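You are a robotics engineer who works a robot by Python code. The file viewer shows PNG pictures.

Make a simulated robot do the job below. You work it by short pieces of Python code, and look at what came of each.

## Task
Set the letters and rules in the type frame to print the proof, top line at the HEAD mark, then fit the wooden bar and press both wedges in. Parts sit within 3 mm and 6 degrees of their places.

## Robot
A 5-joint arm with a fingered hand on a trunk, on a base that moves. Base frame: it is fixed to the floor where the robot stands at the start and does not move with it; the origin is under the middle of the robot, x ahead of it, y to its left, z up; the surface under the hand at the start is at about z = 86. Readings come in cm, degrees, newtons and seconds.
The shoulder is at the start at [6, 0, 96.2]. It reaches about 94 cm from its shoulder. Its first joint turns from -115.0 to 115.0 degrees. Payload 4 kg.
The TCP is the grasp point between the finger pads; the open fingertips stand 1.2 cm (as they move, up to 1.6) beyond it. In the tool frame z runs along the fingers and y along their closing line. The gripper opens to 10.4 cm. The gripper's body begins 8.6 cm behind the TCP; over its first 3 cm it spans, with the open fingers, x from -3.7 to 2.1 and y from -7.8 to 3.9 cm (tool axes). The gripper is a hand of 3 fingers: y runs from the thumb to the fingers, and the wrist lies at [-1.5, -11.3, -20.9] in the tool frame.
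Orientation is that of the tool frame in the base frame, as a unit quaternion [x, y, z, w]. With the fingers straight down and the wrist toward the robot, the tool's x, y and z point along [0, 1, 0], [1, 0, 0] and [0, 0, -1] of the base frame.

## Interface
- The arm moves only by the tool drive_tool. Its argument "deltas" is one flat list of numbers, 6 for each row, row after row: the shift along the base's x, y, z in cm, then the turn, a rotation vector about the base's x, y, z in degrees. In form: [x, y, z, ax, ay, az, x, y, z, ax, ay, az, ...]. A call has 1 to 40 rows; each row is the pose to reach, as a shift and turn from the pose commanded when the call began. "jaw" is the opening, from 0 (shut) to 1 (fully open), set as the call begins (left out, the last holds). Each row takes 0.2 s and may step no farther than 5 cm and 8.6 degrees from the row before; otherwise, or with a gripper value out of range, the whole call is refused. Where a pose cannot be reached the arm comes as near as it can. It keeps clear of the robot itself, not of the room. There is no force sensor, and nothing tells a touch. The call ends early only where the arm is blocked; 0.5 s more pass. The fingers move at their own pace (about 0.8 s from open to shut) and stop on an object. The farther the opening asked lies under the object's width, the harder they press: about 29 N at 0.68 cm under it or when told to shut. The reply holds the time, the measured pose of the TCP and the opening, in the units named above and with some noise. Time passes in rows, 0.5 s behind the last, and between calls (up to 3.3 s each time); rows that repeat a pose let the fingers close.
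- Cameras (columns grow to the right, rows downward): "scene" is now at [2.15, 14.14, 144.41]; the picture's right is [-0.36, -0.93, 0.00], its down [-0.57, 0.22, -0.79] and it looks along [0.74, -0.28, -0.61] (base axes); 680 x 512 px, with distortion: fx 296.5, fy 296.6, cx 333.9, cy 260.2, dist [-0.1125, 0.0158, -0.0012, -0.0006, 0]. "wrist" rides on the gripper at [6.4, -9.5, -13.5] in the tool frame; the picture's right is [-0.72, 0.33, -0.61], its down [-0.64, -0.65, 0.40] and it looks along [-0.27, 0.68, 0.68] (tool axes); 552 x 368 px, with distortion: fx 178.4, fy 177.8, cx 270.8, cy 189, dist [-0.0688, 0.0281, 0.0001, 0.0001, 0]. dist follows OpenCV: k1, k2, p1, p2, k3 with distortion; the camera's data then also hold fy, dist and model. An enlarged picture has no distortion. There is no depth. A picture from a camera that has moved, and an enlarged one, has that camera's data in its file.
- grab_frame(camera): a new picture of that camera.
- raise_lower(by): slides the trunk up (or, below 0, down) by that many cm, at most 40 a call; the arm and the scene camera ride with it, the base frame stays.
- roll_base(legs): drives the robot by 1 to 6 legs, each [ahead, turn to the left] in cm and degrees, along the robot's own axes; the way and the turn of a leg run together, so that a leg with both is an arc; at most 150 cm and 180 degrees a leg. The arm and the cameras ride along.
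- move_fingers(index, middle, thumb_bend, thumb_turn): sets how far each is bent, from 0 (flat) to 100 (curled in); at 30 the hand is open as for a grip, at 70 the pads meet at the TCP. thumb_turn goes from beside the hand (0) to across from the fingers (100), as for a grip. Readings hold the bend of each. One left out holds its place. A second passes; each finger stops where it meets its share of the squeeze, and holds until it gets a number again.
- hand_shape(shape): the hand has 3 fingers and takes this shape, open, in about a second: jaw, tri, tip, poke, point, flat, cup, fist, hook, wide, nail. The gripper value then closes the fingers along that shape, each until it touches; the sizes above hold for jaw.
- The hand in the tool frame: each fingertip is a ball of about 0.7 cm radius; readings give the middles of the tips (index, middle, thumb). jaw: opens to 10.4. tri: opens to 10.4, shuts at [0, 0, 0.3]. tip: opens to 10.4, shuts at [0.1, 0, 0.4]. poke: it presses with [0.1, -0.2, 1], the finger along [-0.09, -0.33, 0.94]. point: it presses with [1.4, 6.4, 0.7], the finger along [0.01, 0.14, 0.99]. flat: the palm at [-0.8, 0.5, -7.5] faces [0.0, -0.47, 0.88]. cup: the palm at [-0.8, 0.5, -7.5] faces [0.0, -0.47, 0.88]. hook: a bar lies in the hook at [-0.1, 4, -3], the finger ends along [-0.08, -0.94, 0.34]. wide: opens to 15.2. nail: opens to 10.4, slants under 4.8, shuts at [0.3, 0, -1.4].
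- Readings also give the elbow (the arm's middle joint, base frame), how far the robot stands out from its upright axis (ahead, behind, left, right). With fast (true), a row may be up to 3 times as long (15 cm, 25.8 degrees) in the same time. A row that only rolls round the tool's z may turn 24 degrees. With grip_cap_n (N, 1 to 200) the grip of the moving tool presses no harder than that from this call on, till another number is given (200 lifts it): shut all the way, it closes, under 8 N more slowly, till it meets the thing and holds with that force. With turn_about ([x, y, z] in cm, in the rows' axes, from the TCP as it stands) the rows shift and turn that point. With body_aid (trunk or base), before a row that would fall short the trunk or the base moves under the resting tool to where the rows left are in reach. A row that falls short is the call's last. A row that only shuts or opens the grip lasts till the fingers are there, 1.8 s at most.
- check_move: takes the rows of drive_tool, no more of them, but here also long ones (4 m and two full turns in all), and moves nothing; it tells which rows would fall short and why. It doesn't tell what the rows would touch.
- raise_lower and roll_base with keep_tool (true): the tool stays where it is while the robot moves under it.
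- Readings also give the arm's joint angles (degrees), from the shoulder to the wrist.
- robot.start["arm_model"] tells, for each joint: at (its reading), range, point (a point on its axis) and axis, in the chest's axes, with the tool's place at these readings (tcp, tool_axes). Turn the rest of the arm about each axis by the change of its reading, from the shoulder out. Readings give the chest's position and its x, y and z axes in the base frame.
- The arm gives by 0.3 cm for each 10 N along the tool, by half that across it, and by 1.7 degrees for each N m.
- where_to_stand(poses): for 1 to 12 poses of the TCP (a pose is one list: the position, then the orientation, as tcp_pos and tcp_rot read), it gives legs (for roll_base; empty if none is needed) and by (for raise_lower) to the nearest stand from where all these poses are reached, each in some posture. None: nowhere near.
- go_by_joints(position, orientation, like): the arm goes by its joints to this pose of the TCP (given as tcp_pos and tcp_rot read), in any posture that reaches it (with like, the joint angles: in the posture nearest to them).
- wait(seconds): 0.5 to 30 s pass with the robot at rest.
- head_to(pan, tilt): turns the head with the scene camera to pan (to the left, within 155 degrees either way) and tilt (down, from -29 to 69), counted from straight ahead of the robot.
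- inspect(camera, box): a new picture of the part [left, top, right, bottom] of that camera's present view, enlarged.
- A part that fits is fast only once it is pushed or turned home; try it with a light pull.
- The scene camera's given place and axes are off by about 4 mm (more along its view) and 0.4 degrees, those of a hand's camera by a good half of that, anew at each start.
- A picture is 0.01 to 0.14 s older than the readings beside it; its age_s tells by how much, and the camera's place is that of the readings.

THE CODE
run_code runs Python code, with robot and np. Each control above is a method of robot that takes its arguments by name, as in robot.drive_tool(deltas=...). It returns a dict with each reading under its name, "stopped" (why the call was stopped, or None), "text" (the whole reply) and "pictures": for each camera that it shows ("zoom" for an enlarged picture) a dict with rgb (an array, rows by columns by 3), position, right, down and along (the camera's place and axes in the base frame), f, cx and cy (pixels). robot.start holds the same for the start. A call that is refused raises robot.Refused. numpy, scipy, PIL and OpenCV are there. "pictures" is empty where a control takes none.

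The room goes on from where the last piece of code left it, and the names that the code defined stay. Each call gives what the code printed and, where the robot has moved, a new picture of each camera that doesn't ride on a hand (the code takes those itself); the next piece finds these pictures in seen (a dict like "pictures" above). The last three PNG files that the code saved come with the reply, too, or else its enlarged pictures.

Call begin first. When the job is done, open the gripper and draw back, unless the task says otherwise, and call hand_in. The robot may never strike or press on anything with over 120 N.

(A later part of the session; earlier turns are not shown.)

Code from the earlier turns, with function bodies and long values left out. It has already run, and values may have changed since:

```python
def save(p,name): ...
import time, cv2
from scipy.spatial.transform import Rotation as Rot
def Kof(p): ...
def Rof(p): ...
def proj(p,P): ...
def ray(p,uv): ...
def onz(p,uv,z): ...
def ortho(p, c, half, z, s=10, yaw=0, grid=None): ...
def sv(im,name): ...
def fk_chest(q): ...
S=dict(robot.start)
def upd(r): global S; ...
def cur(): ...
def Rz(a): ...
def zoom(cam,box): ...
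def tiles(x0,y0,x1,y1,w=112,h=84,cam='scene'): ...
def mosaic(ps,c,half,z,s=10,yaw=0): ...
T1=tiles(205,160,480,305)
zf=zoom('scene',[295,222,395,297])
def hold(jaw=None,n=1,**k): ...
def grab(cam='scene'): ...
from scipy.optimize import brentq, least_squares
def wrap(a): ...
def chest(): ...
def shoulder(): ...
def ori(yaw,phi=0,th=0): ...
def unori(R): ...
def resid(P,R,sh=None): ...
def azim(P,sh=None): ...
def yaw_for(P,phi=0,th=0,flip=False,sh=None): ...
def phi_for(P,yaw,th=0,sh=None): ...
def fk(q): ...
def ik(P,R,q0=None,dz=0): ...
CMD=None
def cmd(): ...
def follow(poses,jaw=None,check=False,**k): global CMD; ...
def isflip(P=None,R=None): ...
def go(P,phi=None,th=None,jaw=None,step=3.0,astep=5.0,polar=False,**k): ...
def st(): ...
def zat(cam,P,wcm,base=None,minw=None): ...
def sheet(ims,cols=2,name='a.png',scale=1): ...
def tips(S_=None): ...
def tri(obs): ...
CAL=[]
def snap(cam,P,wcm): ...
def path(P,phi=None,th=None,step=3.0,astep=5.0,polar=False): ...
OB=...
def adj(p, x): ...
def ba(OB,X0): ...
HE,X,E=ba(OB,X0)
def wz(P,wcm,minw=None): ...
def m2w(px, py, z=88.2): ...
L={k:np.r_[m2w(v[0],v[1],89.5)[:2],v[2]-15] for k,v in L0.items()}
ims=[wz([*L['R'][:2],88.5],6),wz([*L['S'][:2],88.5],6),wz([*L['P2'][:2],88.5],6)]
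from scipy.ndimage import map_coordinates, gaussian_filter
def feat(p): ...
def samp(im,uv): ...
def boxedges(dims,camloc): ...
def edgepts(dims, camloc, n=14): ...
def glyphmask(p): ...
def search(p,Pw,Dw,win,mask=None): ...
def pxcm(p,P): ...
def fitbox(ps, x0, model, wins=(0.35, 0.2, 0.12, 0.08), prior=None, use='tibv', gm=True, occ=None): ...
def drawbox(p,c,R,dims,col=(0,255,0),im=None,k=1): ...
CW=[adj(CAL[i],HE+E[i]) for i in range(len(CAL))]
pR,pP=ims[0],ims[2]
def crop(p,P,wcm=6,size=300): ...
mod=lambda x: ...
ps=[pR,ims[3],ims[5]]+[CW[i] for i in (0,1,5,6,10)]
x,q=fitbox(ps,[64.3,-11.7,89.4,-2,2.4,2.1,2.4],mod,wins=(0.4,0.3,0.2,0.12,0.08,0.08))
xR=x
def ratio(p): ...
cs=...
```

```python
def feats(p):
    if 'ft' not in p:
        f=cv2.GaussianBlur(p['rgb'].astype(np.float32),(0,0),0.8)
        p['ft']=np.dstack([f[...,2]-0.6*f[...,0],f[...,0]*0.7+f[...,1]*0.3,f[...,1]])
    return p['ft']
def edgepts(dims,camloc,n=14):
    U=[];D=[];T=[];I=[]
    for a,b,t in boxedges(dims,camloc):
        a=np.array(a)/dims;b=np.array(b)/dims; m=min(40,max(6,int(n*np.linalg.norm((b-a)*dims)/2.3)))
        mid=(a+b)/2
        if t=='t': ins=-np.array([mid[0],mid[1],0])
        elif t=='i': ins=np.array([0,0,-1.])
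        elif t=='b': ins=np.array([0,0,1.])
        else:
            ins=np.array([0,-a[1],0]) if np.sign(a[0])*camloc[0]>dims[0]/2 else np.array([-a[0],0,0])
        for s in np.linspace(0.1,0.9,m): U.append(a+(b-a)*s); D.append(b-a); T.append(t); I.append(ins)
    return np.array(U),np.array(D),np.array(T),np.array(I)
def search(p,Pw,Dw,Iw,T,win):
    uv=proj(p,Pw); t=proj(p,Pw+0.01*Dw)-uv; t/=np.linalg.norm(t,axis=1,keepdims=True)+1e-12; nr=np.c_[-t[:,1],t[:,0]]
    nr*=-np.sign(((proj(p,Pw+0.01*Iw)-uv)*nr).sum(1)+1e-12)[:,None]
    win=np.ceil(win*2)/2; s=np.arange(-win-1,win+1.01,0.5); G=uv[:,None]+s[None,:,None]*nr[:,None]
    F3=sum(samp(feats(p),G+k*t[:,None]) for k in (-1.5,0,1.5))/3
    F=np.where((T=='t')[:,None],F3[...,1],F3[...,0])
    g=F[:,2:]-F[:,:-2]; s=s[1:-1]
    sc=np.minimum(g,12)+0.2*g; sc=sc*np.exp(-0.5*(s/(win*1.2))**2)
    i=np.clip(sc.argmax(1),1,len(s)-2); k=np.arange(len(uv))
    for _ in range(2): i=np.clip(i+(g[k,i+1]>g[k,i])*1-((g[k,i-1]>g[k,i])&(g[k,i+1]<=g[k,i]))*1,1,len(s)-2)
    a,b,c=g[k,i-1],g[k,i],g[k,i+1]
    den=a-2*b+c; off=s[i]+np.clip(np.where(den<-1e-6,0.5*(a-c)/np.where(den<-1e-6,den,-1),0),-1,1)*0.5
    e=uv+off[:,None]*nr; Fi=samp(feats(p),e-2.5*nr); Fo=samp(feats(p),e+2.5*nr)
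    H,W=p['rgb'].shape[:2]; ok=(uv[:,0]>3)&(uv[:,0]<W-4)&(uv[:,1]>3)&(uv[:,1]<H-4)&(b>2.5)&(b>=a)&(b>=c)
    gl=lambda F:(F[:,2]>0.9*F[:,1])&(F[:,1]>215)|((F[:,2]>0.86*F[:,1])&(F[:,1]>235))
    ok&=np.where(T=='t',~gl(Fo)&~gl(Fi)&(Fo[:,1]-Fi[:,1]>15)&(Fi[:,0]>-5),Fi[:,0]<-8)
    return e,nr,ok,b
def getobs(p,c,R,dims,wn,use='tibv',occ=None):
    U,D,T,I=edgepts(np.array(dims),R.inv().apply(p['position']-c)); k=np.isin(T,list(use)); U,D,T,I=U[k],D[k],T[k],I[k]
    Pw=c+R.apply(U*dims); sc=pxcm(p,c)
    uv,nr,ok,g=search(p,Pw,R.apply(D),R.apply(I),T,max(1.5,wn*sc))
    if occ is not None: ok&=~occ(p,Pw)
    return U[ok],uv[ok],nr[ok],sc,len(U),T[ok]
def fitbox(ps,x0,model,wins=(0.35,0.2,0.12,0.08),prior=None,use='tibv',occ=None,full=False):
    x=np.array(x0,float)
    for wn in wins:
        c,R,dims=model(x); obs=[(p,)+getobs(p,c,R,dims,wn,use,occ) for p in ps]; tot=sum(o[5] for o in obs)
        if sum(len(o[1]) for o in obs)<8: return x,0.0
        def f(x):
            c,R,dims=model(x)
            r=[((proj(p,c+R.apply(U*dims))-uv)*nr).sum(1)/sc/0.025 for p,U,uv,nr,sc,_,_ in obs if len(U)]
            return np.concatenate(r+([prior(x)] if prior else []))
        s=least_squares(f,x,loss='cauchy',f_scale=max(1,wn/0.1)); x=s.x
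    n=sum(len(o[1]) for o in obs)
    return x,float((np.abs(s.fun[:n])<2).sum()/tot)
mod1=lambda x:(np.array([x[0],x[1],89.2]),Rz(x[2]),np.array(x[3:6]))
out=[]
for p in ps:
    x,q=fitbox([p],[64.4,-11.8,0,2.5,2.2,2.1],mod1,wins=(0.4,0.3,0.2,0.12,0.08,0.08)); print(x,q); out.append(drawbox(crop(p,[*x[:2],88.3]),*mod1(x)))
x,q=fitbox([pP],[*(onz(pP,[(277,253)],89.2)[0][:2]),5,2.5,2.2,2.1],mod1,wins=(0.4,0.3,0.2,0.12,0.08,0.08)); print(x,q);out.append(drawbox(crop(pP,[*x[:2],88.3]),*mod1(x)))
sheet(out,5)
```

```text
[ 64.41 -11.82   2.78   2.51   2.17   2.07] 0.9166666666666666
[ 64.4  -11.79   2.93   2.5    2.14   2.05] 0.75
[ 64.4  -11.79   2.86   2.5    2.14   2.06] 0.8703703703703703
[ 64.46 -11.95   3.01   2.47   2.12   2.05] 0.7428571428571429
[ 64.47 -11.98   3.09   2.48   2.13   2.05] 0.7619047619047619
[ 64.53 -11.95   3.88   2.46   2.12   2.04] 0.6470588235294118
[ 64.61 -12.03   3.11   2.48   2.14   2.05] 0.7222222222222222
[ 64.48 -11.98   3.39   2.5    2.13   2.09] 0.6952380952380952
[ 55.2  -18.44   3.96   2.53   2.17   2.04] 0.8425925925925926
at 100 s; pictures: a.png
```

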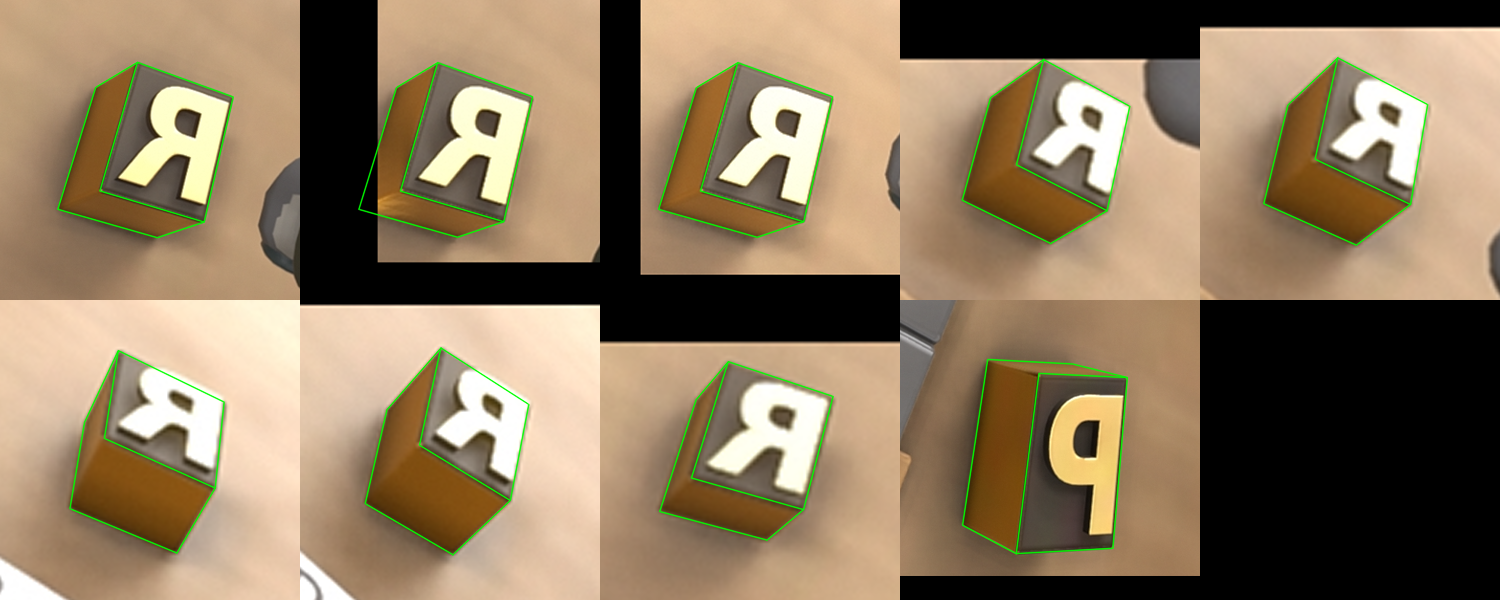

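```python
for i in range(4):
    g=grab('wrist'); print(np.round(g['position'],3).tolist(),np.round(g['along'],4).tolist(), S['tcp_pos']); upd(robot.wait(seconds=0.5))
hold(1.0,3)
CR=[]; PR=np.array([64.42,-11.85,88.3])
for off,f,t in [((0,0,7),0,0),((2,3,5.5),0,0),((0,0,8),30,0),((3,-3,9),30,15),((0,2,8),-30,0),((-2,3,9),-30,15),((2,0,9),0,28),((8,-6,7),0,0),((-5,3,10),0,-15),((4,0,16),0,10),((-6,0,8),15,5)]:
    go(PR+off,f,t); upd(robot.wait(seconds=0.5)); z=wz(PR,7); z['tips']=tips(); CR.append(z); print(cur()[0]-CMD[0],np.degrees((cur()[1]*CMD[1].inv()).as_rotvec()))
go([60,-12,100],0,0)
mod2=lambda x:(np.array([x[0],x[1],89.25]),Rz(x[2]),np.array([2.5,2.15,2.05]))
out=[]
for p in CR:
    x,q=fitbox([p],[64.42,-11.85,3],mod2,wins=(0.4,0.3,0.2,0.12,0.08)); print(x,q); p['x']=x; p['q']=q; out.append(drawbox(crop(p,[*x[:2],88.3],size=220),*mod2(x)))
sheet(out,6)
```

```text
[57.13, -3.82, 109.81] [0.6065, -0.4188, -0.6759] [65.08, -12.44, 96.35]
[57.13, -3.82, 109.81] [0.6065, -0.4188, -0.6759] [65.08, -12.44, 96.35]
[57.13, -3.82, 109.81] [0.6065, -0.4188, -0.6759] [65.07, -12.44, 96.35]
[57.13, -3.82, 109.81] [0.6065, -0.4188, -0.6759] [65.07, -12.44, 96.35]
[0.23 0.03 0.29] [ 0.05 -0.25  0.07]
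[ 0.34 -0.05  0.24] [ 0.07 -0.09  0.01]
[0.27 0.07 0.21] [ 0.06 -0.13  0.12]
[0.29 0.1  0.15] [ 0.04 -0.03  0.17]
[0.38 0.05 0.15] [ 0.18 -0.03  0.08]
[0.31 0.27 0.09] [0.12 0.03 0.11]
[0.49 0.09 0.24] [-0.08 -0.25 -0.05]
[0.23 0.03 0.14] [ 0.16 -0.02  0.09]
[ 0.32 -0.08  0.06] [ 0.09  0.04 -0.13]
[0.34 0.03 0.25] [-0.   -0.13  0.2 ]
[0.35 0.17 0.28] [ 0.05 -0.04  0.13]
[ 64.34 -12.02   2.81] 0.8703703703703703
[ 64.45 -11.99   3.11] 0.4537037037037037
[ 64.3  -11.94   2.71] 0.46296296296296297
[ 64.44 -12.44 -14.21] 0.0
[ 64.4  -11.84   2.59] 0.8148148148148148
[ 64.38 -11.91   2.71] 0.8055555555555556
[ 64.52 -11.91   2.74] 0.6388888888888888
[ 64.29 -11.85   2.64] 0.9578947368421052
[ 64.29 -11.91   2.6 ] 0.8148148148148148
[ 64.67 -11.99   2.72] 0.8631578947368421
[ 64.53 -12.     2.74] 0.9722222222222222
at 145 s; pictures: scene, a.png
```

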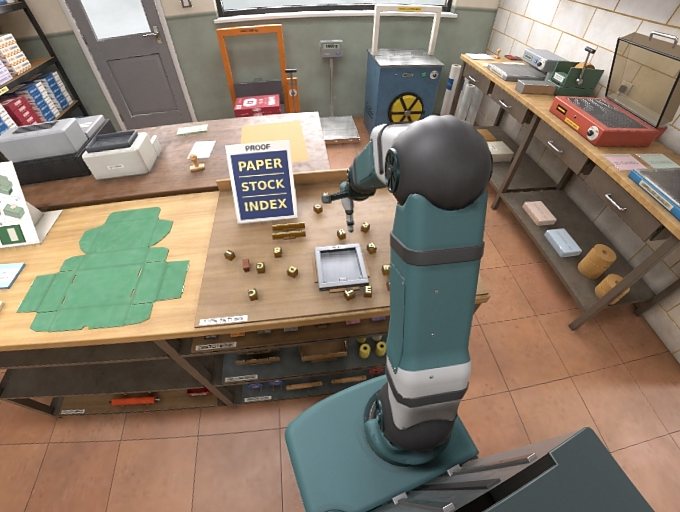

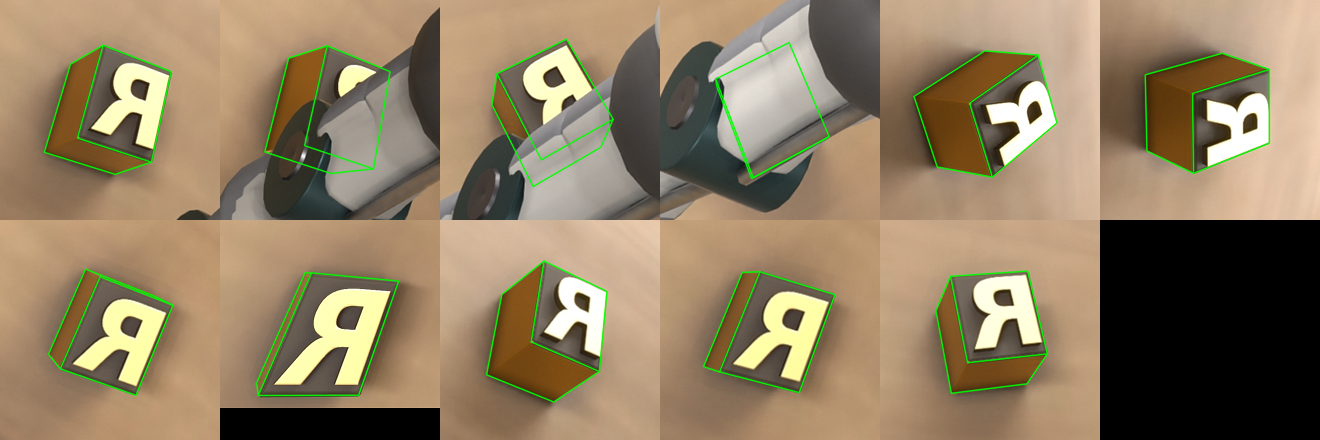

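```python
CMD=(CMD[0]+np.array([0.32,0.06,0.19]),CMD[1])
raws=list(CAL)+[p['raw'] for p in CR]+[pR['raw']]
n=len(raws); LOBS=[]
def addobs(i,p,j,x0):
    x,q=fitbox([p],x0,mod2,wins=(0.4,0.3,0.2,0.12,0.08))
    if q>0.55:
        U,uv,nr,sc,_,T=getobs(p,*mod2(x),0.08); LOBS.append((i,j,U,uv,nr,sc)); return x
LX=[[64.42,-11.9,2.8],[55.2,-18.45,4],[64.6,-20.6,-47]]
for i,r_ in enumerate(raws):
    p=adj(r_,HE)
    for j in range(3):
        x=addobs(i,p,j,LX[j])
        if x is not None: print(i,j,x)
keys=list(OB)
def f(x):
    he=x[:6]; X=x[6:18].reshape(-1,3); lx=x[18:27].reshape(3,3); z=x[27]; dims=x[28:31]; e=x[31:].reshape(n,6)
    r=[he[:3]/np.array([.2,.2,.35]),he[3:]/0.25,(e[:,:3]/0.07).ravel(),(e[:,3:]/0.1).ravel(),(lx-LX).ravel()/10,(X[:,2]-X[:,2].mean())/0.03]
    cams=[adj(raws[i],he+e[i]) for i in range(n)]
    for j,k in enumerate(keys):
        for i,uv in OB[k].items(): r.append((proj(cams[i],X[j])-uv)/1.2)
    for i,j,U,uv,nr,sc in LOBS:
        r.append(((proj(cams[i],np.r_[lx[j,:2],z]+Rz(lx[j,2]).apply(U*dims))-uv)*nr).sum(1)/sc/0.08)
    return np.concatenate(r)
s=least_squares(f,np.r_[HE,X.ravel(),np.ravel(LX),89.25,2.5,2.15,2.05,np.zeros(6*n)],loss='soft_l1'); sd=np.sqrt(np.diag(np.linalg.inv(s.jac.T@s.jac)))
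print('he',s.x[:6],sd[:6]); print(s.x[6:18].reshape(-1,3),sd[6:9]); print(s.x[18:27].reshape(3,3)); print(np.round(s.x[27:31],3).tolist(),sd[27:31]); print(s.x[31:].reshape(n,6).std(0))
BA=s.x.copy()
```

```text
0 0 [ 64.39 -11.98   2.61]
0 2 [ 64.53 -20.67 -50.04]
1 0 [ 64.4  -11.92   2.66]
2 1 [ 55.19 -18.62   4.34]
3 0 [ 64.33 -11.94   2.12]
3 1 [ 55.16 -18.53   5.07]
4 0 [ 64.53 -11.94   3.45]
4 1 [ 55.34 -18.56   4.19]
5 0 [ 64.56 -11.91   3.16]
5 1 [ 55.37 -18.54   4.12]
5 2 [ 64.69 -20.68 -51.36]
6 0 [ 64.62 -11.95   2.61]
10 0 [ 64.54 -12.05   3.03]
10 1 [ 55.32 -18.68   4.22]
10 2 [ 64.67 -20.83 -51.66]
11 0 [ 64.34 -12.02   2.81]
15 0 [ 64.4  -11.84   2.58]
16 0 [ 64.38 -11.91   2.7 ]
17 0 [ 64.52 -11.91   2.72]
18 0 [ 64.29 -11.85   2.63]
19 0 [ 64.29 -11.91   2.56]
20 0 [ 64.67 -11.99   2.74]
21 0 [ 64.53 -12.     2.74]
22 0 [ 64.39 -11.79   2.77]
he [-0.13  0.16  0.74  0.28 -0.03  0.  ] [0.09 0.08 0.13 0.14 0.13 0.12]
[[ 59.59  -2.86  88.73]
 [ 56.97 -13.73  88.74]
 [ 58.13 -15.56  88.73]
 [ 61.44  -1.76  88.73]] [0.09 0.06 0.13]
[[ 64.5  -11.97   2.96]
 [ 55.36 -18.58   4.37]
 [ 64.65 -20.68 -51.48]]
[89.047, 2.487, 2.132, 2.023] [0.12 0.01 0.01 0.01]
[0.04 0.04 0.04 0.03 0.04 0.02]
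at 145 s; pictures: none, as the robot has not moved
```

```python
HE=BA[:6].copy()
def circ(im,p,P,r=0.7,col=(0,255,0)):
    v=P-p['position']; v/=np.linalg.norm(v); a=np.cross(v,[0,0,1.]); a/=np.linalg.norm(a); b=np.cross(v,a); t=np.linspace(0,2*np.pi,40)
    uv=proj(p,P+r*(np.cos(t)[:,None]*a+np.sin(t)[:,None]*b)); cv2.polylines(im,[(uv*16).astype(np.int32)],True,col,1,cv2.LINE_AA,4)
out=[]
for j in (1.0,0.6,0.3,0.05):
    hold(j,4); tp=np.mean([ (hold(None,1),tips())[1] for _ in range(1)],0)
    for k in (0,2):
        z=wz(tp[k],6); c=crop(z,tp[k],3.5,300); im=c['rgb'].copy(); circ(im,c,tp[k]); c0=dict(c); c0.update({a:z['raw'][a] for a in ('position','right','down','along')}); circ(im,c0,tp[k],col=(255,0,0)); out.append(im)
sheet(out[0::2]+out[1::2],4)
```

```text
at 155 s; pictures: scene, a.png
```

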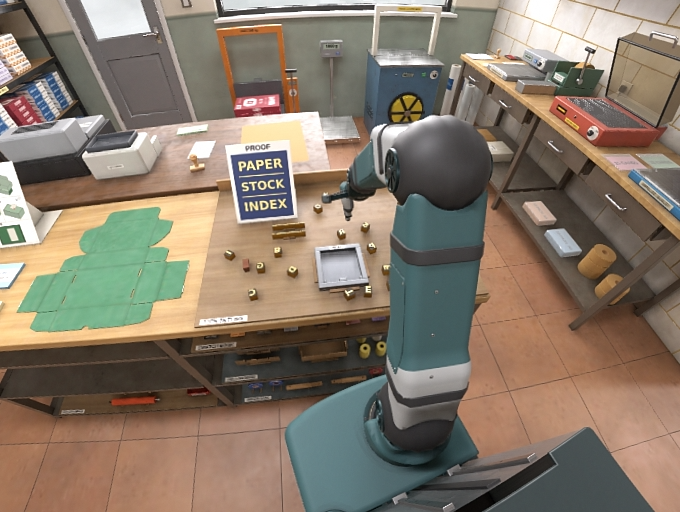

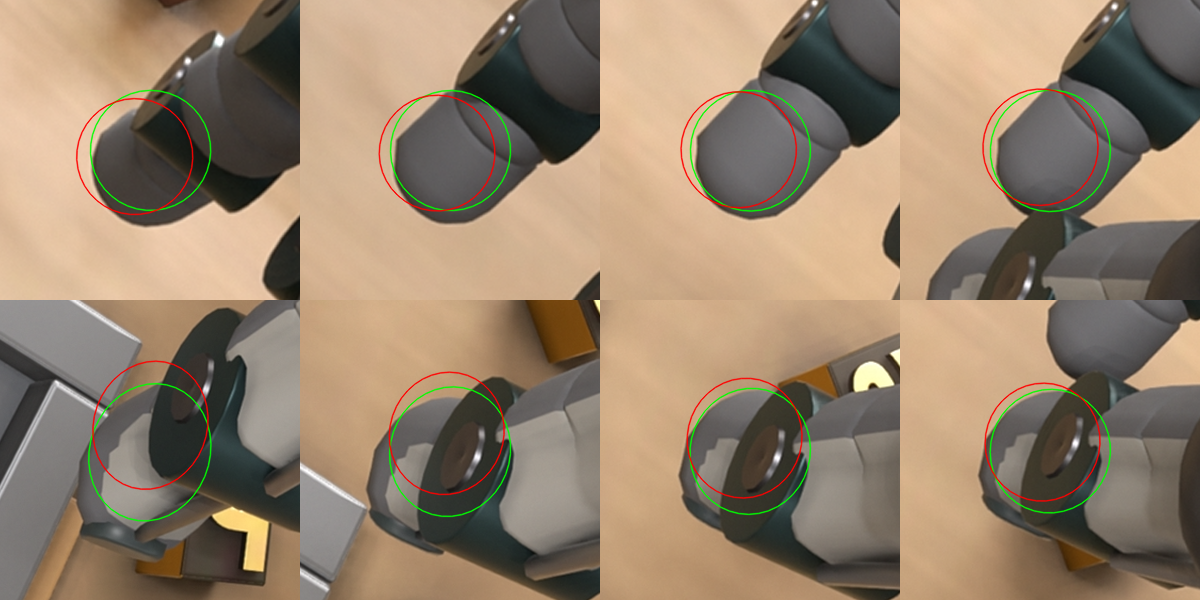

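```python
X=BA[6:18].reshape(-1,3); E=BA[31:].reshape(n,6); CW=[adj(raws[i],HE+E[i]) for i in range(n)]
ZT=87.02; ZF=88.73; LD=np.array([2.49,2.14,2.03])
YF=-13.55; FO=np.r_[((X[0]+X[1])/2)[:2],0]
def F2W(u,v,z): return FO+Rz(YF).apply([u,v,z])
def W2F(P): return Rz(YF).inv().apply(np.array(P)-FO)
def profile(p,a,b,dirn,half=1.2,n=30):
    # mean grey along segment a-b (frame coords), offset along dirn
    s=np.arange(-half,half,0.01); A=np.linspace(a,b,n); P=A[:,None]+s[None,:,None]*np.array(dirn,float)
    uv=proj(p,FO+Rz(YF).apply(P.reshape(-1,3)).reshape(P.shape)); g=samp(p['rgb'].astype(np.float32),uv).mean(0).mean(-1); return s,g
def steps(s,g,k=4):
    d=np.gradient(gaussian_filter(g,1.5)); from scipy.signal import find_peaks
    i,_=find_peaks(np.abs(d)); i=i[np.argsort(-np.abs(d[i]))[:k]]; return [(round(float(s[j]),2),round(float(d[j]),1)) for j in sorted(i)]
for i in (5,6,7,1,3): print('head wall z',i,steps(*profile(CW[i],(0,-3,88),(0,3,88),(0,0,1),1.4),5))
for i in (2,5,8,10): print('left wall z',i,steps(*profile(CW[i],(-1.5,5.59,88),(-5,5.59,88),(0,0,1),1.4),5))
for i in (0,3,6): print('right wall z',i,steps(*profile(CW[i],(-5.5,-5.59,88),(-8,-5.59,88),(0,0,1),1.4),5))
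for i in (0,2,4,5,6,9): print('stub u',i,steps(*profile(CW[i],(-11.7,-.7,ZF),(-11.7,.7,ZF),(1,0,0),1.0),5))
sheet([ortho(CW[i],F2W(-10.5,0,0),(4,8),ZF,s=50,yaw=YF) for i in (0,4,6,7)],2)
```

```text
head wall z 5 [(-0.57, -0.6), (-0.26, -3.9), (0.9, 10.5), (1.05, 3.4), (1.37, -2.2)]
head wall z 6 [(-0.27, -2.6), (0.75, 0.9), (0.92, 10.2), (1.09, 5.3), (1.37, -1.8)]
head wall z 7 [(-1.12, -6.0), (0.58, 1.3), (0.75, 12.5), (1.07, -2.6), (1.37, 0.8)]
head wall z 1 [(-0.6, -0.4), (-0.23, -3.3), (-0.02, 0.2), (0.95, 6.5), (1.18, 4.8)]
head wall z 3 [(-1.38, -0.8), (-0.29, -0.8), (0.92, 6.9), (1.09, 7.0), (1.37, -2.1)]
left wall z 2 [(-1.35, -0.8), (-1.03, -0.4), (-0.44, 1.3), (0.92, 5.5), (1.25, 0.4)]
left wall z 5 [(-1.16, -1.2), (-0.4, 1.9), (0.85, 10.5), (1.03, 1.7), (1.14, -3.5)]
left wall z 8 [(-1.08, -2.2), (-0.89, -2.1), (0.87, 12.8), (0.98, -6.0), (1.07, 7.8)]
left wall z 10 [(-1.36, -0.6), (-0.48, 0.9), (0.95, 4.4), (1.19, -1.2), (1.36, 2.7)]
right wall z 0 [(-0.98, -0.3), (-0.42, -2.8), (-0.16, 0.4), (0.8, 5.7), (1.16, -2.9)]
right wall z 3 [(-0.76, -0.4), (-0.64, -0.5), (-0.37, -2.9), (0.83, 7.0), (1.09, -2.5)]
right wall z 6 [(-1.11, -0.3), (-0.99, -0.3), (-0.44, -2.4), (-0.13, 0.3), (0.83, 5.2)]
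stub u 0 [(-0.58, 6.1), (-0.47, -17.7), (-0.38, 12.6), (0.52, 11.7), (0.63, -14.6)]
stub u 2 [(0.45, -1.0), (0.51, 5.0), (0.6, -11.4), (0.65, 6.5), (0.97, 0.4)]
stub u 4 [(-0.5, -20.2), (-0.42, 16.4), (-0.31, 7.3), (0.6, -17.1), (0.7, 12.2)]
stub u 5 [(-0.47, -22.5), (-0.39, 25.4), (-0.29, 5.5), (0.53, 5.7), (0.6, -9.3)]
stub u 6 [(-0.6, 11.0), (-0.48, -24.5), (-0.4, 14.9), (0.5, 10.8), (0.61, -12.9)]
stub u 9 [(0.5, 0.9), (0.6, 4.8), (0.66, -19.2), (0.82, -0.8), (0.9, 10.1)]
at 155 s; pictures: a.png
```

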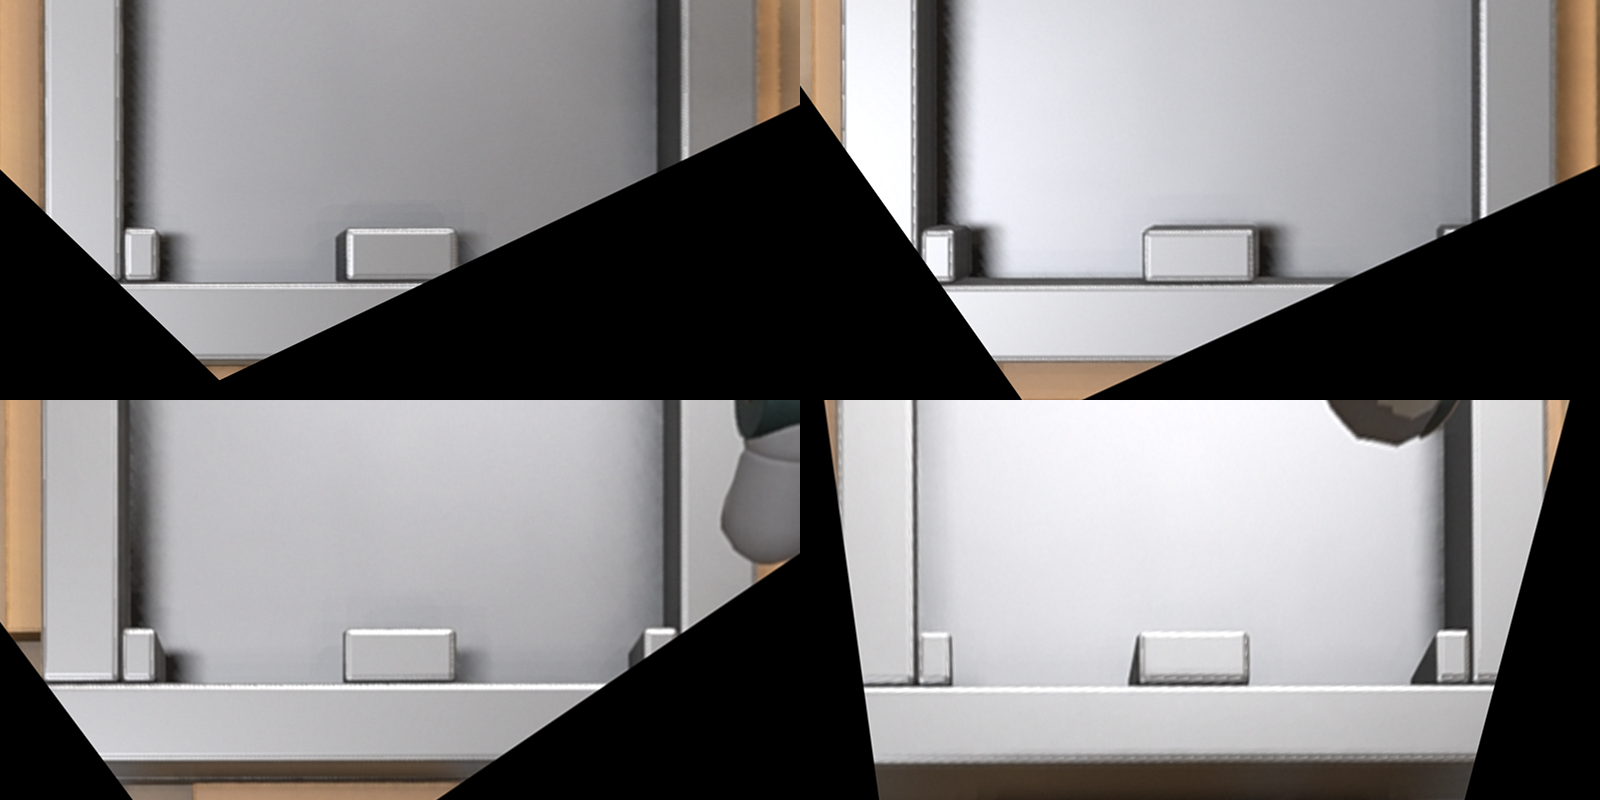

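```python
lmod=lambda x,z0=None:(np.array([x[0],x[1],(ZT if z0 is None else z0)+LD[2]]),Rz(x[2]),LD)
def best_tile(T,P):
    def m(p):
        uv=proj(p,np.array(P,float)); h,w=p['rgb'].shape[:2]; return min(uv[0],w-uv[0],uv[1],h-uv[1])
    return max(T,key=m)
def findletter(p,x0,z0=None,dxy=(0,),dyaw=(0,)):
    best=(None,-1)
    for da in dyaw:
        for dx in dxy:
            for dy in dxy:
                x,q=fitbox([p],[x0[0]+dx,x0[1]+dy,x0[2]+da],lambda x:lmod(x,z0),wins=(0.5,0.3,0.15,0.08))
                if q>best[1]: best=(x,q)
                if q>0.75: return best
    return best
LS={}
for k,v in L.items():
    p=best_tile(T1,[*v[:2],88.3]); x,q=findletter(p,v,dxy=(0,.4,-.4),dyaw=(0,12,-12)); LS[k]=(p,x,q); print(k,x,round(q,2))
known={'R':BA[18:21],'P2':BA[21:24],'S':BA[24:27]}
ob=[(LS[k][0],known[k])+getobs(LS[k][0],*lmod(LS[k][1]),0.1) for k in known]
FP=[((136,105),F2W(1.5,7.1,ZF)),((439,77),F2W(1.5,-7.1,ZF)),((501,339),F2W(-13.68,-7.1,ZF)),((164,376),F2W(-13.68,7.1,ZF))]
def f(x):
    r=[x[:3]/np.array([.4,.4,.8]),x[3:]/0.4]
    for p,kx,U,uv,nr,sc,_,_ in ob:
        c,R,d=lmod(kx); r.append(((proj(adj(p,x),c+R.apply(U*d))-uv)*nr).sum(1)/sc/0.2)
    for uv,P in FP: r.append((proj(adj(zf,x),P)-uv)/2)
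    return np.concatenate(r)
s=least_squares(f,np.zeros(6)); SE=s.x; print(SE,s.fun[-8:])
T1c=[adj(p,SE) for p in T1]; out=[]
for k in L:
    p0,x,q=LS[k]; p=adj(p0,SE); c=onz(p,proj(p0,lmod(x)[0]),ZT+LD[2])[0]
    x,q=findletter(p,[c[0],c[1],x[2]]); L[k]=x; print(k,x,round(q,2),'rel',round(float(wrap(x[2]-YF)),1),W2F([*x[:2],0])[:2])
    im=drawbox(crop(p,[*x[:2],88.3],size=200),*lmod(x)); cv2.putText(im,k,(3,20),0,0.7,(255,255,255),2); out.append(im)
sheet(out,7)
```

```text
X [ 85.34 -14.21 -34.07] 0.78
O [80.01 -9.56 20.24] 0.82
K [ 72.14 -38.85 147.17] 0.68
A [  66.25  -44.21 -164.88] 0.91
S [ 65.16 -21.33 -51.98] 0.89
R [ 65.   -12.56   3.1 ] 0.78
P1 [ 56.96 -41.07 -48.5 ] 0.64
P2 [ 55.78 -19.14   4.31] 0.8
I [69.12 23.53 39.74] 0.95
D [ 55.63   6.55 130.79] 0.49
N [ 48.4  -31.32  12.26] 0.81
E1 [  42.39  -24.15 -108.72] 0.94
E2 [ 41.29 -11.05 156.83] 0.73
C [51.88 19.43 -1.14] 0.69
T [  42.5    -5.69 -171.65] 0.51
B [ 64.75   8.95 165.14] 0.8
G [ 60.51  15.31 -12.1 ] 0.84
F [  46.35  -19.69 -102.19] 0.89
Q [ 40.9  -18.35 167.76] 0.89
[ 0.04  0.27 -0.12 -0.15 -0.21 -0.2 ] [-0.6   0.82 -0.43  0.88  0.35  1.08  0.7  -0.24]
X [ 84.7  -13.49 -33.43] 0.81 rel -19.9 [26.9   1.14]
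O [79.38 -8.89 20.37] 0.82 rel 33.9 [20.65  4.37]
K [ 71.66 -38.08 147.36] 0.66 rel 160.9 [ 19.99 -25.82]
A [  65.83  -43.45 -164.58] 0.91 rel -151.0 [ 15.57 -32.4 ]
S [ 64.66 -20.69 -51.6 ] 0.89 rel -38.0 [  9.11 -10.55]
R [ 64.47 -11.96   3.14] 0.78 rel 16.7 [ 6.88 -2.11]
P1 [ 56.58 -40.4  -48.33] 0.59 rel -34.8 [  5.87 -31.6 ]
P2 [ 55.33 -18.57   4.43] 0.79 rel 18.0 [ -0.46 -10.68]
I [68.44 24.03 39.89] 0.95 rel 53.4 [ 2.31 33.8 ]
D [ 55.33   7.23 130.14] 0.48 rel 143.7 [-6.51 14.4 ]
N [ 48.03 -30.74  12.67] 0.81 rel 26.2 [ -4.7  -24.22]
E1 [  42.03  -23.64 -108.63] 0.94 rel -95.1 [-12.21 -18.72]
E2 [ 40.88 -10.6  156.87] 0.73 rel 170.4 [-16.38  -6.32]
C [51.3  19.85 -0.99] 0.68 rel 12.6 [-13.38  25.73]
T [  42.12   -5.58 -170.98] 0.39 rel -157.4 [-16.35  -1.15]
B [ 64.15   9.47 165.61] 0.79 rel 179.2 [ 1.55 18.65]
G [ 59.91  15.78 -11.74] 0.8 rel 1.8 [-4.06 23.79]
F [  45.95  -19.17 -102.05] 0.9 rel -88.5 [ -9.44 -13.46]
Q [ 40.52 -17.87 167.87] 0.89 rel -178.6 [-15.02 -13.47]
at 155 s; pictures: a.png
```

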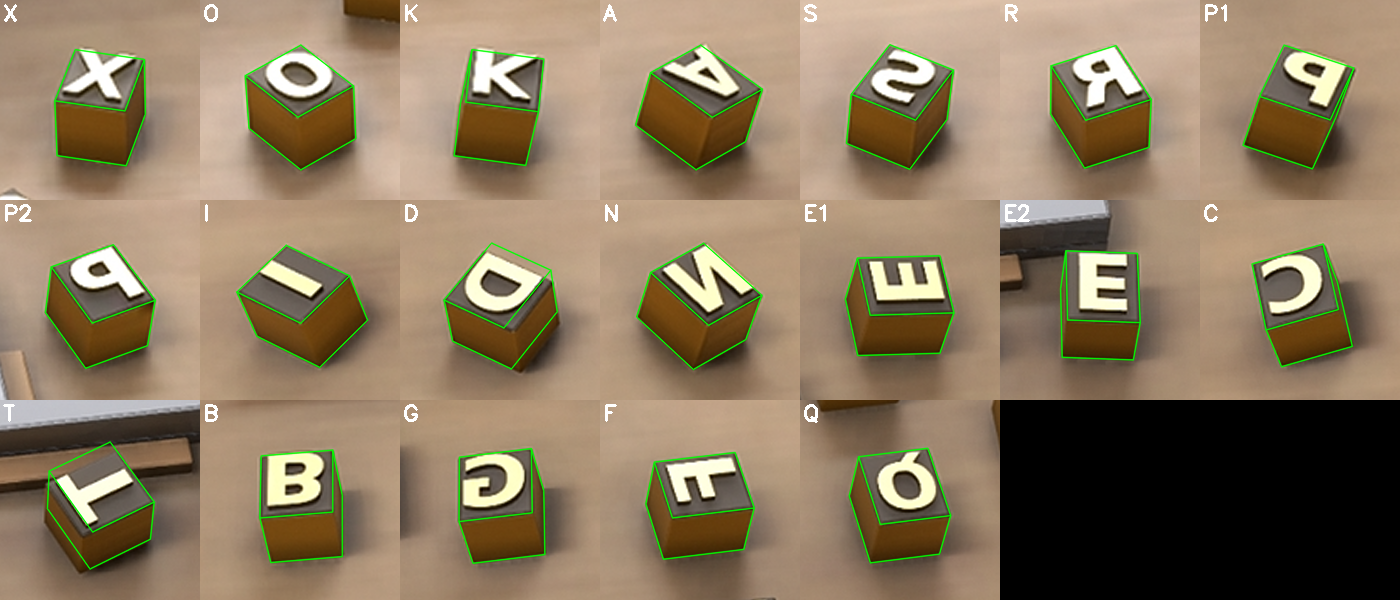

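```python
for k,d in (('T',-90),('D',-90)):
    p=best_tile(T1c,[*L[k][:2],88.3]); x,q=findletter(p,L[k]+[0,0,d],dxy=(0,.3,-.3)); x[2]=wrap(x[2]); L[k]=x; print(k,x,q,wrap(x[2]-YF))
LINIT={k:v.copy() for k,v in L.items()}
out=[]
for k,x in L.items():
    im=ortho(best_tile(T1c,[*x[:2],88.3]),x[:2],(1.7,1.7),ZT+2.27,s=60,yaw=x[2]); cv2.putText(im,k,(3,20),0,0.7,(0,0,255),2); out.append(im)
sheet(out,7)
zp=zoom('scene',[220,135,305,230]); save(zp,'b.png')
import glob; print(glob.glob('/usr/share/fonts/**/*Bold*.ttf',recursive=True)[:10])
```

```text
T [41.92 -5.44 98.64] 0.7685185185185185 112.1901772159739
D [55.1   7.27 40.89] 0.8148148148148148 54.438932176622245
[]
at 155 s; pictures: a.png, b.png
```

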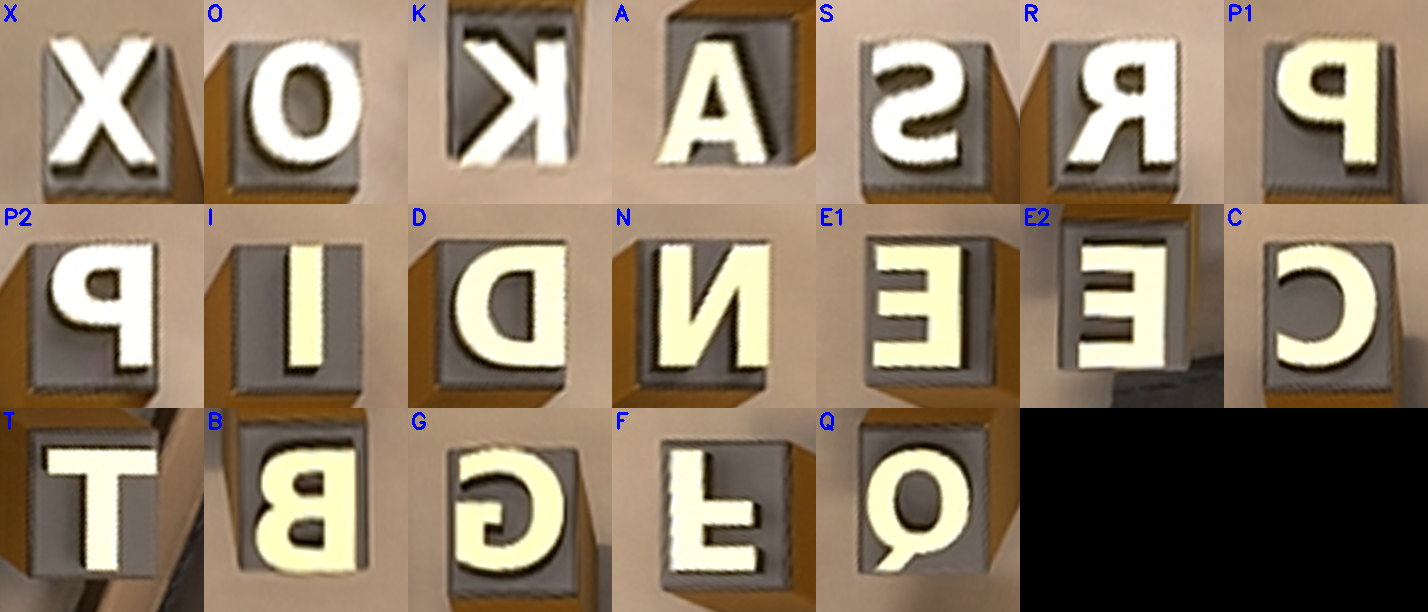

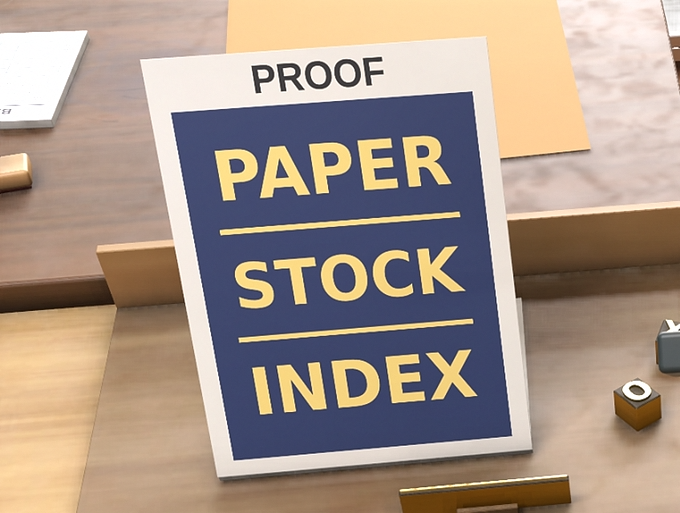

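```python
def m2(px,py,z): 
    P=m2w(px,py,88.2); p=best_tile(T1,P); return onz(adj(p,SE),proj(p,P),z)[0]
W1=m2(242,655,89.2); W2=m2(890,50,89.2); BR=m2(1388,705,88.8); RU1=m2(480,447,89.3); RU2=m2(480,375,89.3)
print(W1,W2,BR,RU1,RU2)
hold(0.2,2)
VW1=[];VR=[]
for P,f,t in [([*(W1[:2]+[-1,-4]),98],0,0),([*(W1[:2]+[-2,3]),97],-25,0),([*(W1[:2]+[3,-13]),97],25,0)]:
    go(P,f,t,polar=True); upd(robot.wait(seconds=0.5)); VW1.append(wz(W1-[0,0,1],8)); VR.append(wz((RU1+RU2)/2-[0,0,1],18))
go([68,-6,98],15,0); upd(robot.wait(seconds=0.5)); VR.append(wz((RU1+RU2)/2-[0,0,1],22))
sheet(VW1,3,'a.png'); sheet(VR,2,'b.png')
```

```text
[62.67 19.65 89.2 ] [ 85.49 -22.89  89.2 ] [ 44.36 -40.45  88.8 ] [70.21  4.22 89.3 ] [73.99  3.22 89.3 ]
at 169 s; pictures: scene, a.png, b.png
```

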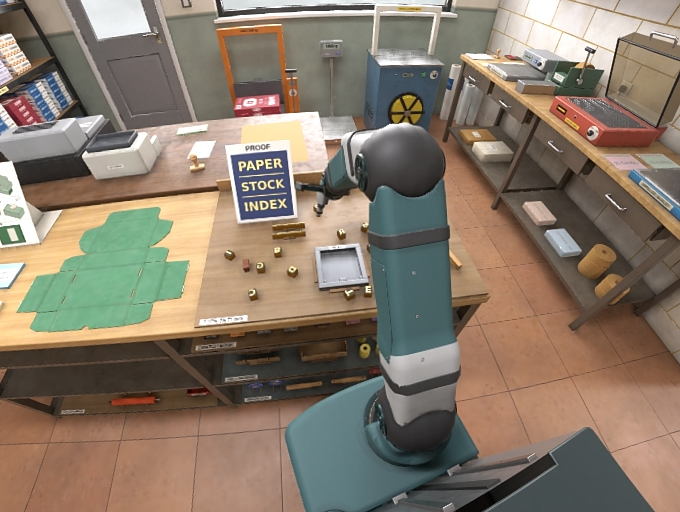

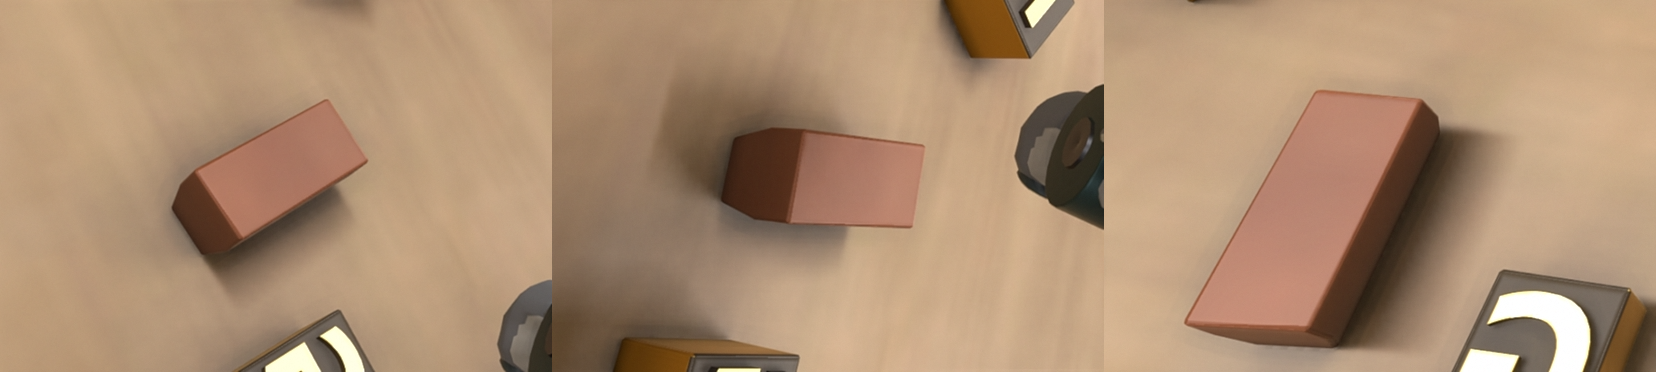

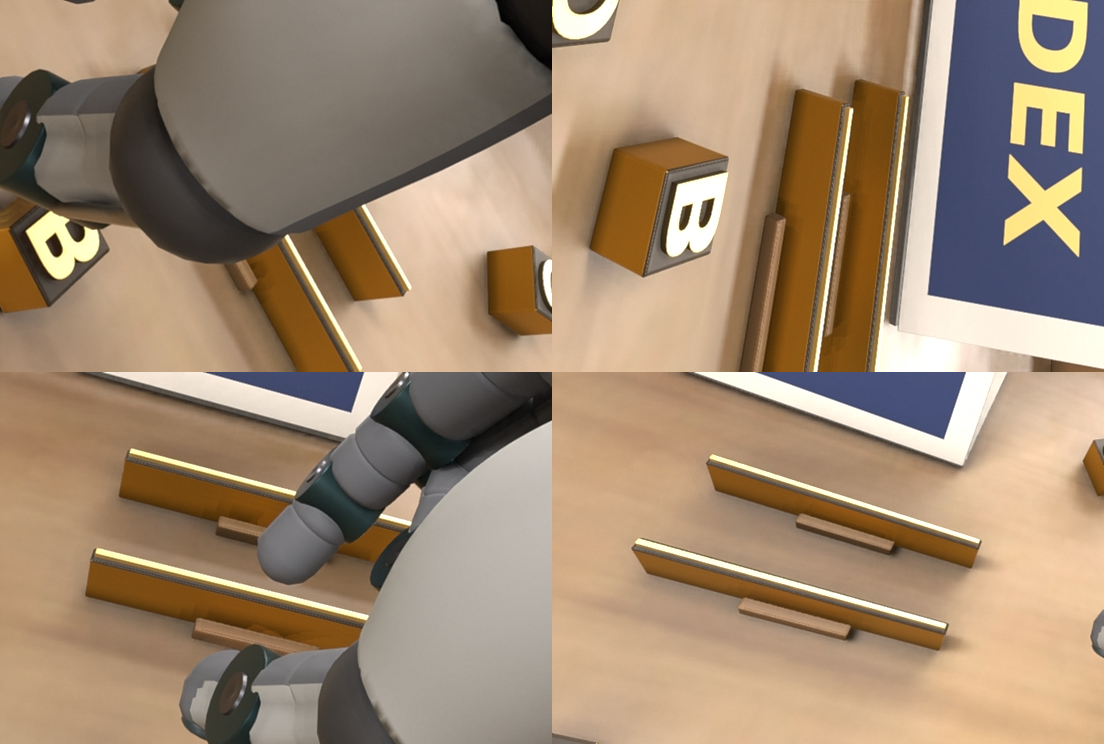

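```python
wc=[tri([(VW1[0],a),(VW1[1],b),(VW1[2],c)]) for a,b,c in [((196,170),(251,131),(82,323)),((242,237),(238,222),(202,331)),((367,160),(360,227),(317,100)),((329,100),(372,145),(212,91))]]
for w_ in wc: print(w_)
wp=np.array([w_[0] for w_ in wc]); zt=wp[:,2].mean()
q=onz(VW1[0],[(196,170),(242,237),(367,160),(329,100)],zt); print(np.linalg.norm(q-np.roll(q,1,0),axis=1))
d=(q[2]+q[3]-q[0]-q[1]); yw=np.degrees(np.arctan2(d[1],d[0])); print('yaw',yw,q.mean(0))
def rect(p,O,ex,ey,hw,hh,s=100):
    a=(np.arange(int(2*hw*s))+.5)/s-hw; b=hh-(np.arange(int(2*hh*s))+.5)/s
    P=np.array(O)+a[None,:,None]*np.array(ex)+b[:,None,None]*np.array(ey); uv=proj(p,P).astype(np.float32)
    return cv2.remap(np.ascontiguousarray(p['rgb']),uv[...,0],uv[...,1],cv2.INTER_CUBIC)
o=[]
for p,c4 in ((VW1[0],[(196,170),(242,237)]),(VW1[1],[(251,131),(238,222)])):
    e=onz(p,c4,zt).mean(0); o.append(rect(p,[e[0],e[1],88.3],Rz(yw).apply([0,-1,0]),[0,0,1],2,2))
rm=lambda x:(np.array([x[0],x[1],ZT+x[5]]),Rz(x[2]),np.array([x[3],x[4],x[5]]))
RX=[]
for c in (RU1,RU2):
    x,qq=fitbox([VR[3]],[c[0],c[1],YF,0.4,11,2.03],rm,wins=(0.6,0.4,0.2,0.1,0.08),use='ibv',prior=lambda x:np.array([(x[3]-0.4)/0.001,(x[5]-2.03)/0.02])); print(x,qq,W2F([*x[:2],0])); RX.append(x)
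o.append(ortho(VR[3],RX[0][:2]+Rz(YF).apply([0,-4.5,0])[:2],(2,2),ZT+2.1,s=100,yaw=YF))
o.append(ortho(VR[2],RX[0][:2]+Rz(YF).apply([0,4.5,0])[:2],(2,2),ZT+2.1,s=100,yaw=YF))
sheet(o,4)
```

```text
(array([60.98, 20.95, 89.11]), [0.06, 0.06, 0.1])
(array([60.75, 19.26, 89.23]), [0.06, 0.08, 0.13])
(array([64.23, 18.83, 89.13]), [0.04, 0.06, 0.09])
(array([64.45, 20.51, 89.13]), [0.07, 0.08, 0.09])
[3.51 1.7  3.45 1.66]
yaw -7.57650830733181 [62.66 19.89 89.15]
[ 70.46   4.18 -13.41   0.4   10.88   1.97] 0.7456140350877193 [ 8.91 14.98  0.  ]
[ 74.33   3.25 -13.42   0.4   10.88   1.97] 0.7456140350877193 [12.89 14.99  0.  ]
at 169 s; pictures: a.png
```

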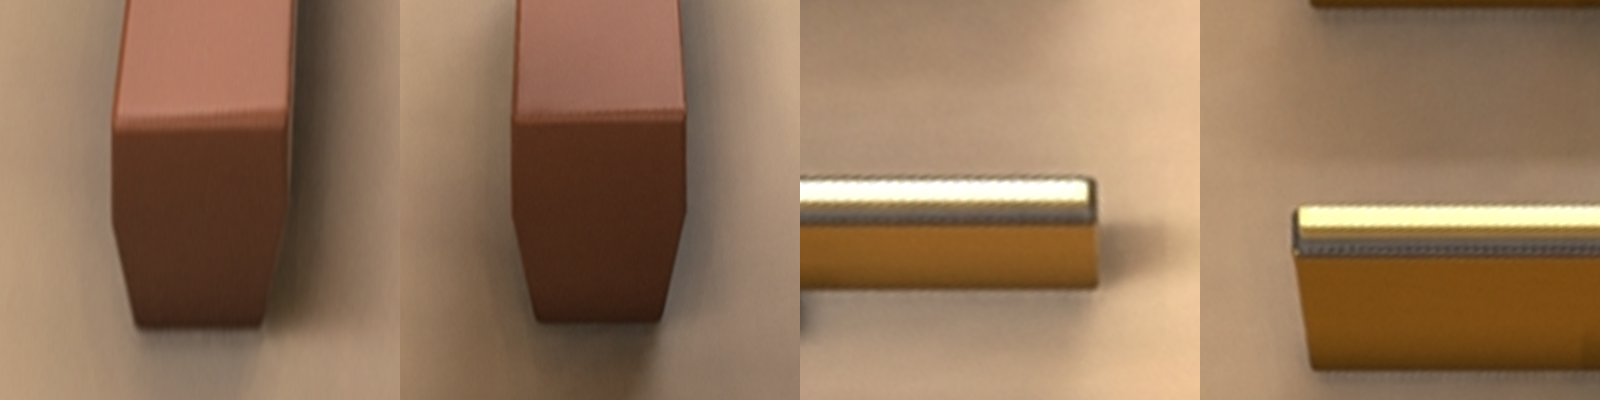

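```python
go([62,-12,101],0,0)
VW2=[];VB=[]
for P,f,t in [([*(W2[:2]+[-6,0]),98],0,10),([*(W2[:2]+[-6,-7]),98],20,10)]:
    go(P,f,t,polar=True); upd(robot.wait(seconds=0.5)); VW2.append(wz(W2-[0,0,1],8))
go([62,-30,101],0,0)
for P,f,t in [([*(BR[:2]+[2,-5]),100],0,0),([*(BR[:2]+[-3,3]),100],-20,0),([*(BR[:2]+[2,-12]),100],0,0)]:
    go(P,f,t,polar=True); upd(robot.wait(seconds=0.5)); VB.append(wz(BR-[0,0,1],22))
sheet(VW2+VB,3)
```

```text
SHORT/STOP 0.4310097751160541 t: 172.5
tcp_pos: [79.2, -22.58, 97.91]
tcp_rot: [0.807, 0.584, -0.051, -0.07]
grip_width: 2.01
shape: tip
bend: [62.0, 93.0, 62.0, 100.0]
fingertips: [[-0.02, 1.72, 0.44], [-0.92, -0.49, -4.68], [-0.01, -1.81, 0.31]]
joint angles: [18.3, 72.5, 0.0, 19.4, 0.0, 61.1, -0.1]
elbow: [37.9, -10.29, 118.02]
out of reach, approached as far as the arm can: row 9 (row 9: the arm is stretched; short by 0.3 cm and 0.0 degrees)
joints allow a turn about the tool's z of: [0.0, 0.0]
trunk travel left (down, up): [-62.5, 36.5]
robot x, y, heading: [0.01, -0.3, 0.2]
stands out: [84.7, 28.6, 32.6, 32.6]
chest position: [-0.04, 0.08, 111.16]
chest axes: [[1.0, 0.0, 0.0002], [0.0, 1.0, -0.0001], [-0.0002, 0.0001, 1.0]]
head pan, tilt: [-21.0, 50.1]
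Traceback (most recent call last):
  File "code26", line 4, in <module>
    go(P,f,t,polar=True); upd(robot.wait(seconds=0.5)); VW2.append(wz(W2-[0,0,1],8))
    ~~^^^^^^^^^^^^^^^^^^
  File "code7", line 72, in go
    return follow(path(P,phi,th,step,astep,polar),jaw,**k)
  File "code7", line 52, in follow
    print('SHORT/STOP',e,r['text']); CMD=None; raise RuntimeError('stopped')
                                               ^^^^^^^^^^^^^^^^^^^^^^^^^^^^^
RuntimeError: stopped
at 172 s; pictures: scene
```

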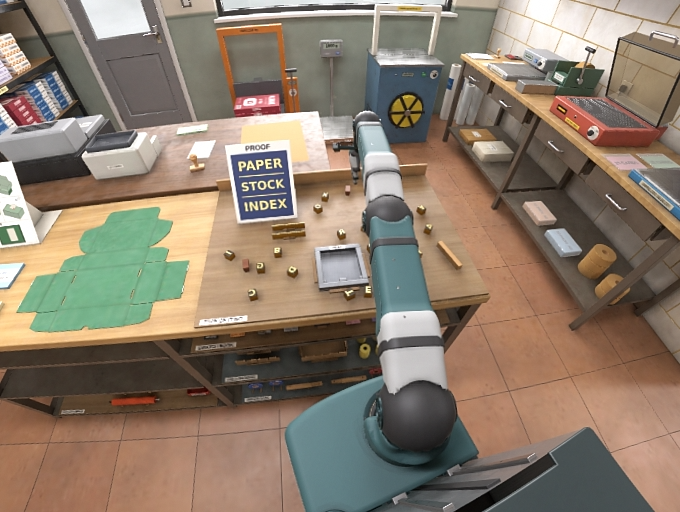

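```python
def sync(k=0.3):
    global CMD
    P,R=cur(); Pc,Rc=cmd(); CMD=(Pc+k*(P-Pc),Rot.from_rotvec(k*(R*Rc.inv()).as_rotvec())*Rc)
def settle(t=0.5): return upd(robot.wait(seconds=t))
settle(); VW2.append(wz(W2-[0,0,1],8))
go([62,-30,101],0,0); print(cur()[0]-CMD[0]); sync(0.6)
for P,f,t in [([*(BR[:2]+[2,-5]),100],0,0),([*(BR[:2]+[-3,3]),100],-20,0),([*(BR[:2]+[2,-12]),100],0,0)]:
    go(P,f,t,polar=True); settle(); print(cur()[0]-CMD[0]); sync(0.4); VB.append(wz(BR-[0,0,1],22))
sheet(VW2+VB,2)
```

```text
[ 0.   -0.2   0.02]
[-0.18  0.06  0.13]
[-0.01  0.09 -0.12]
[-0.02 -0.06 -0.05]
at 184 s; pictures: scene, a.png
```

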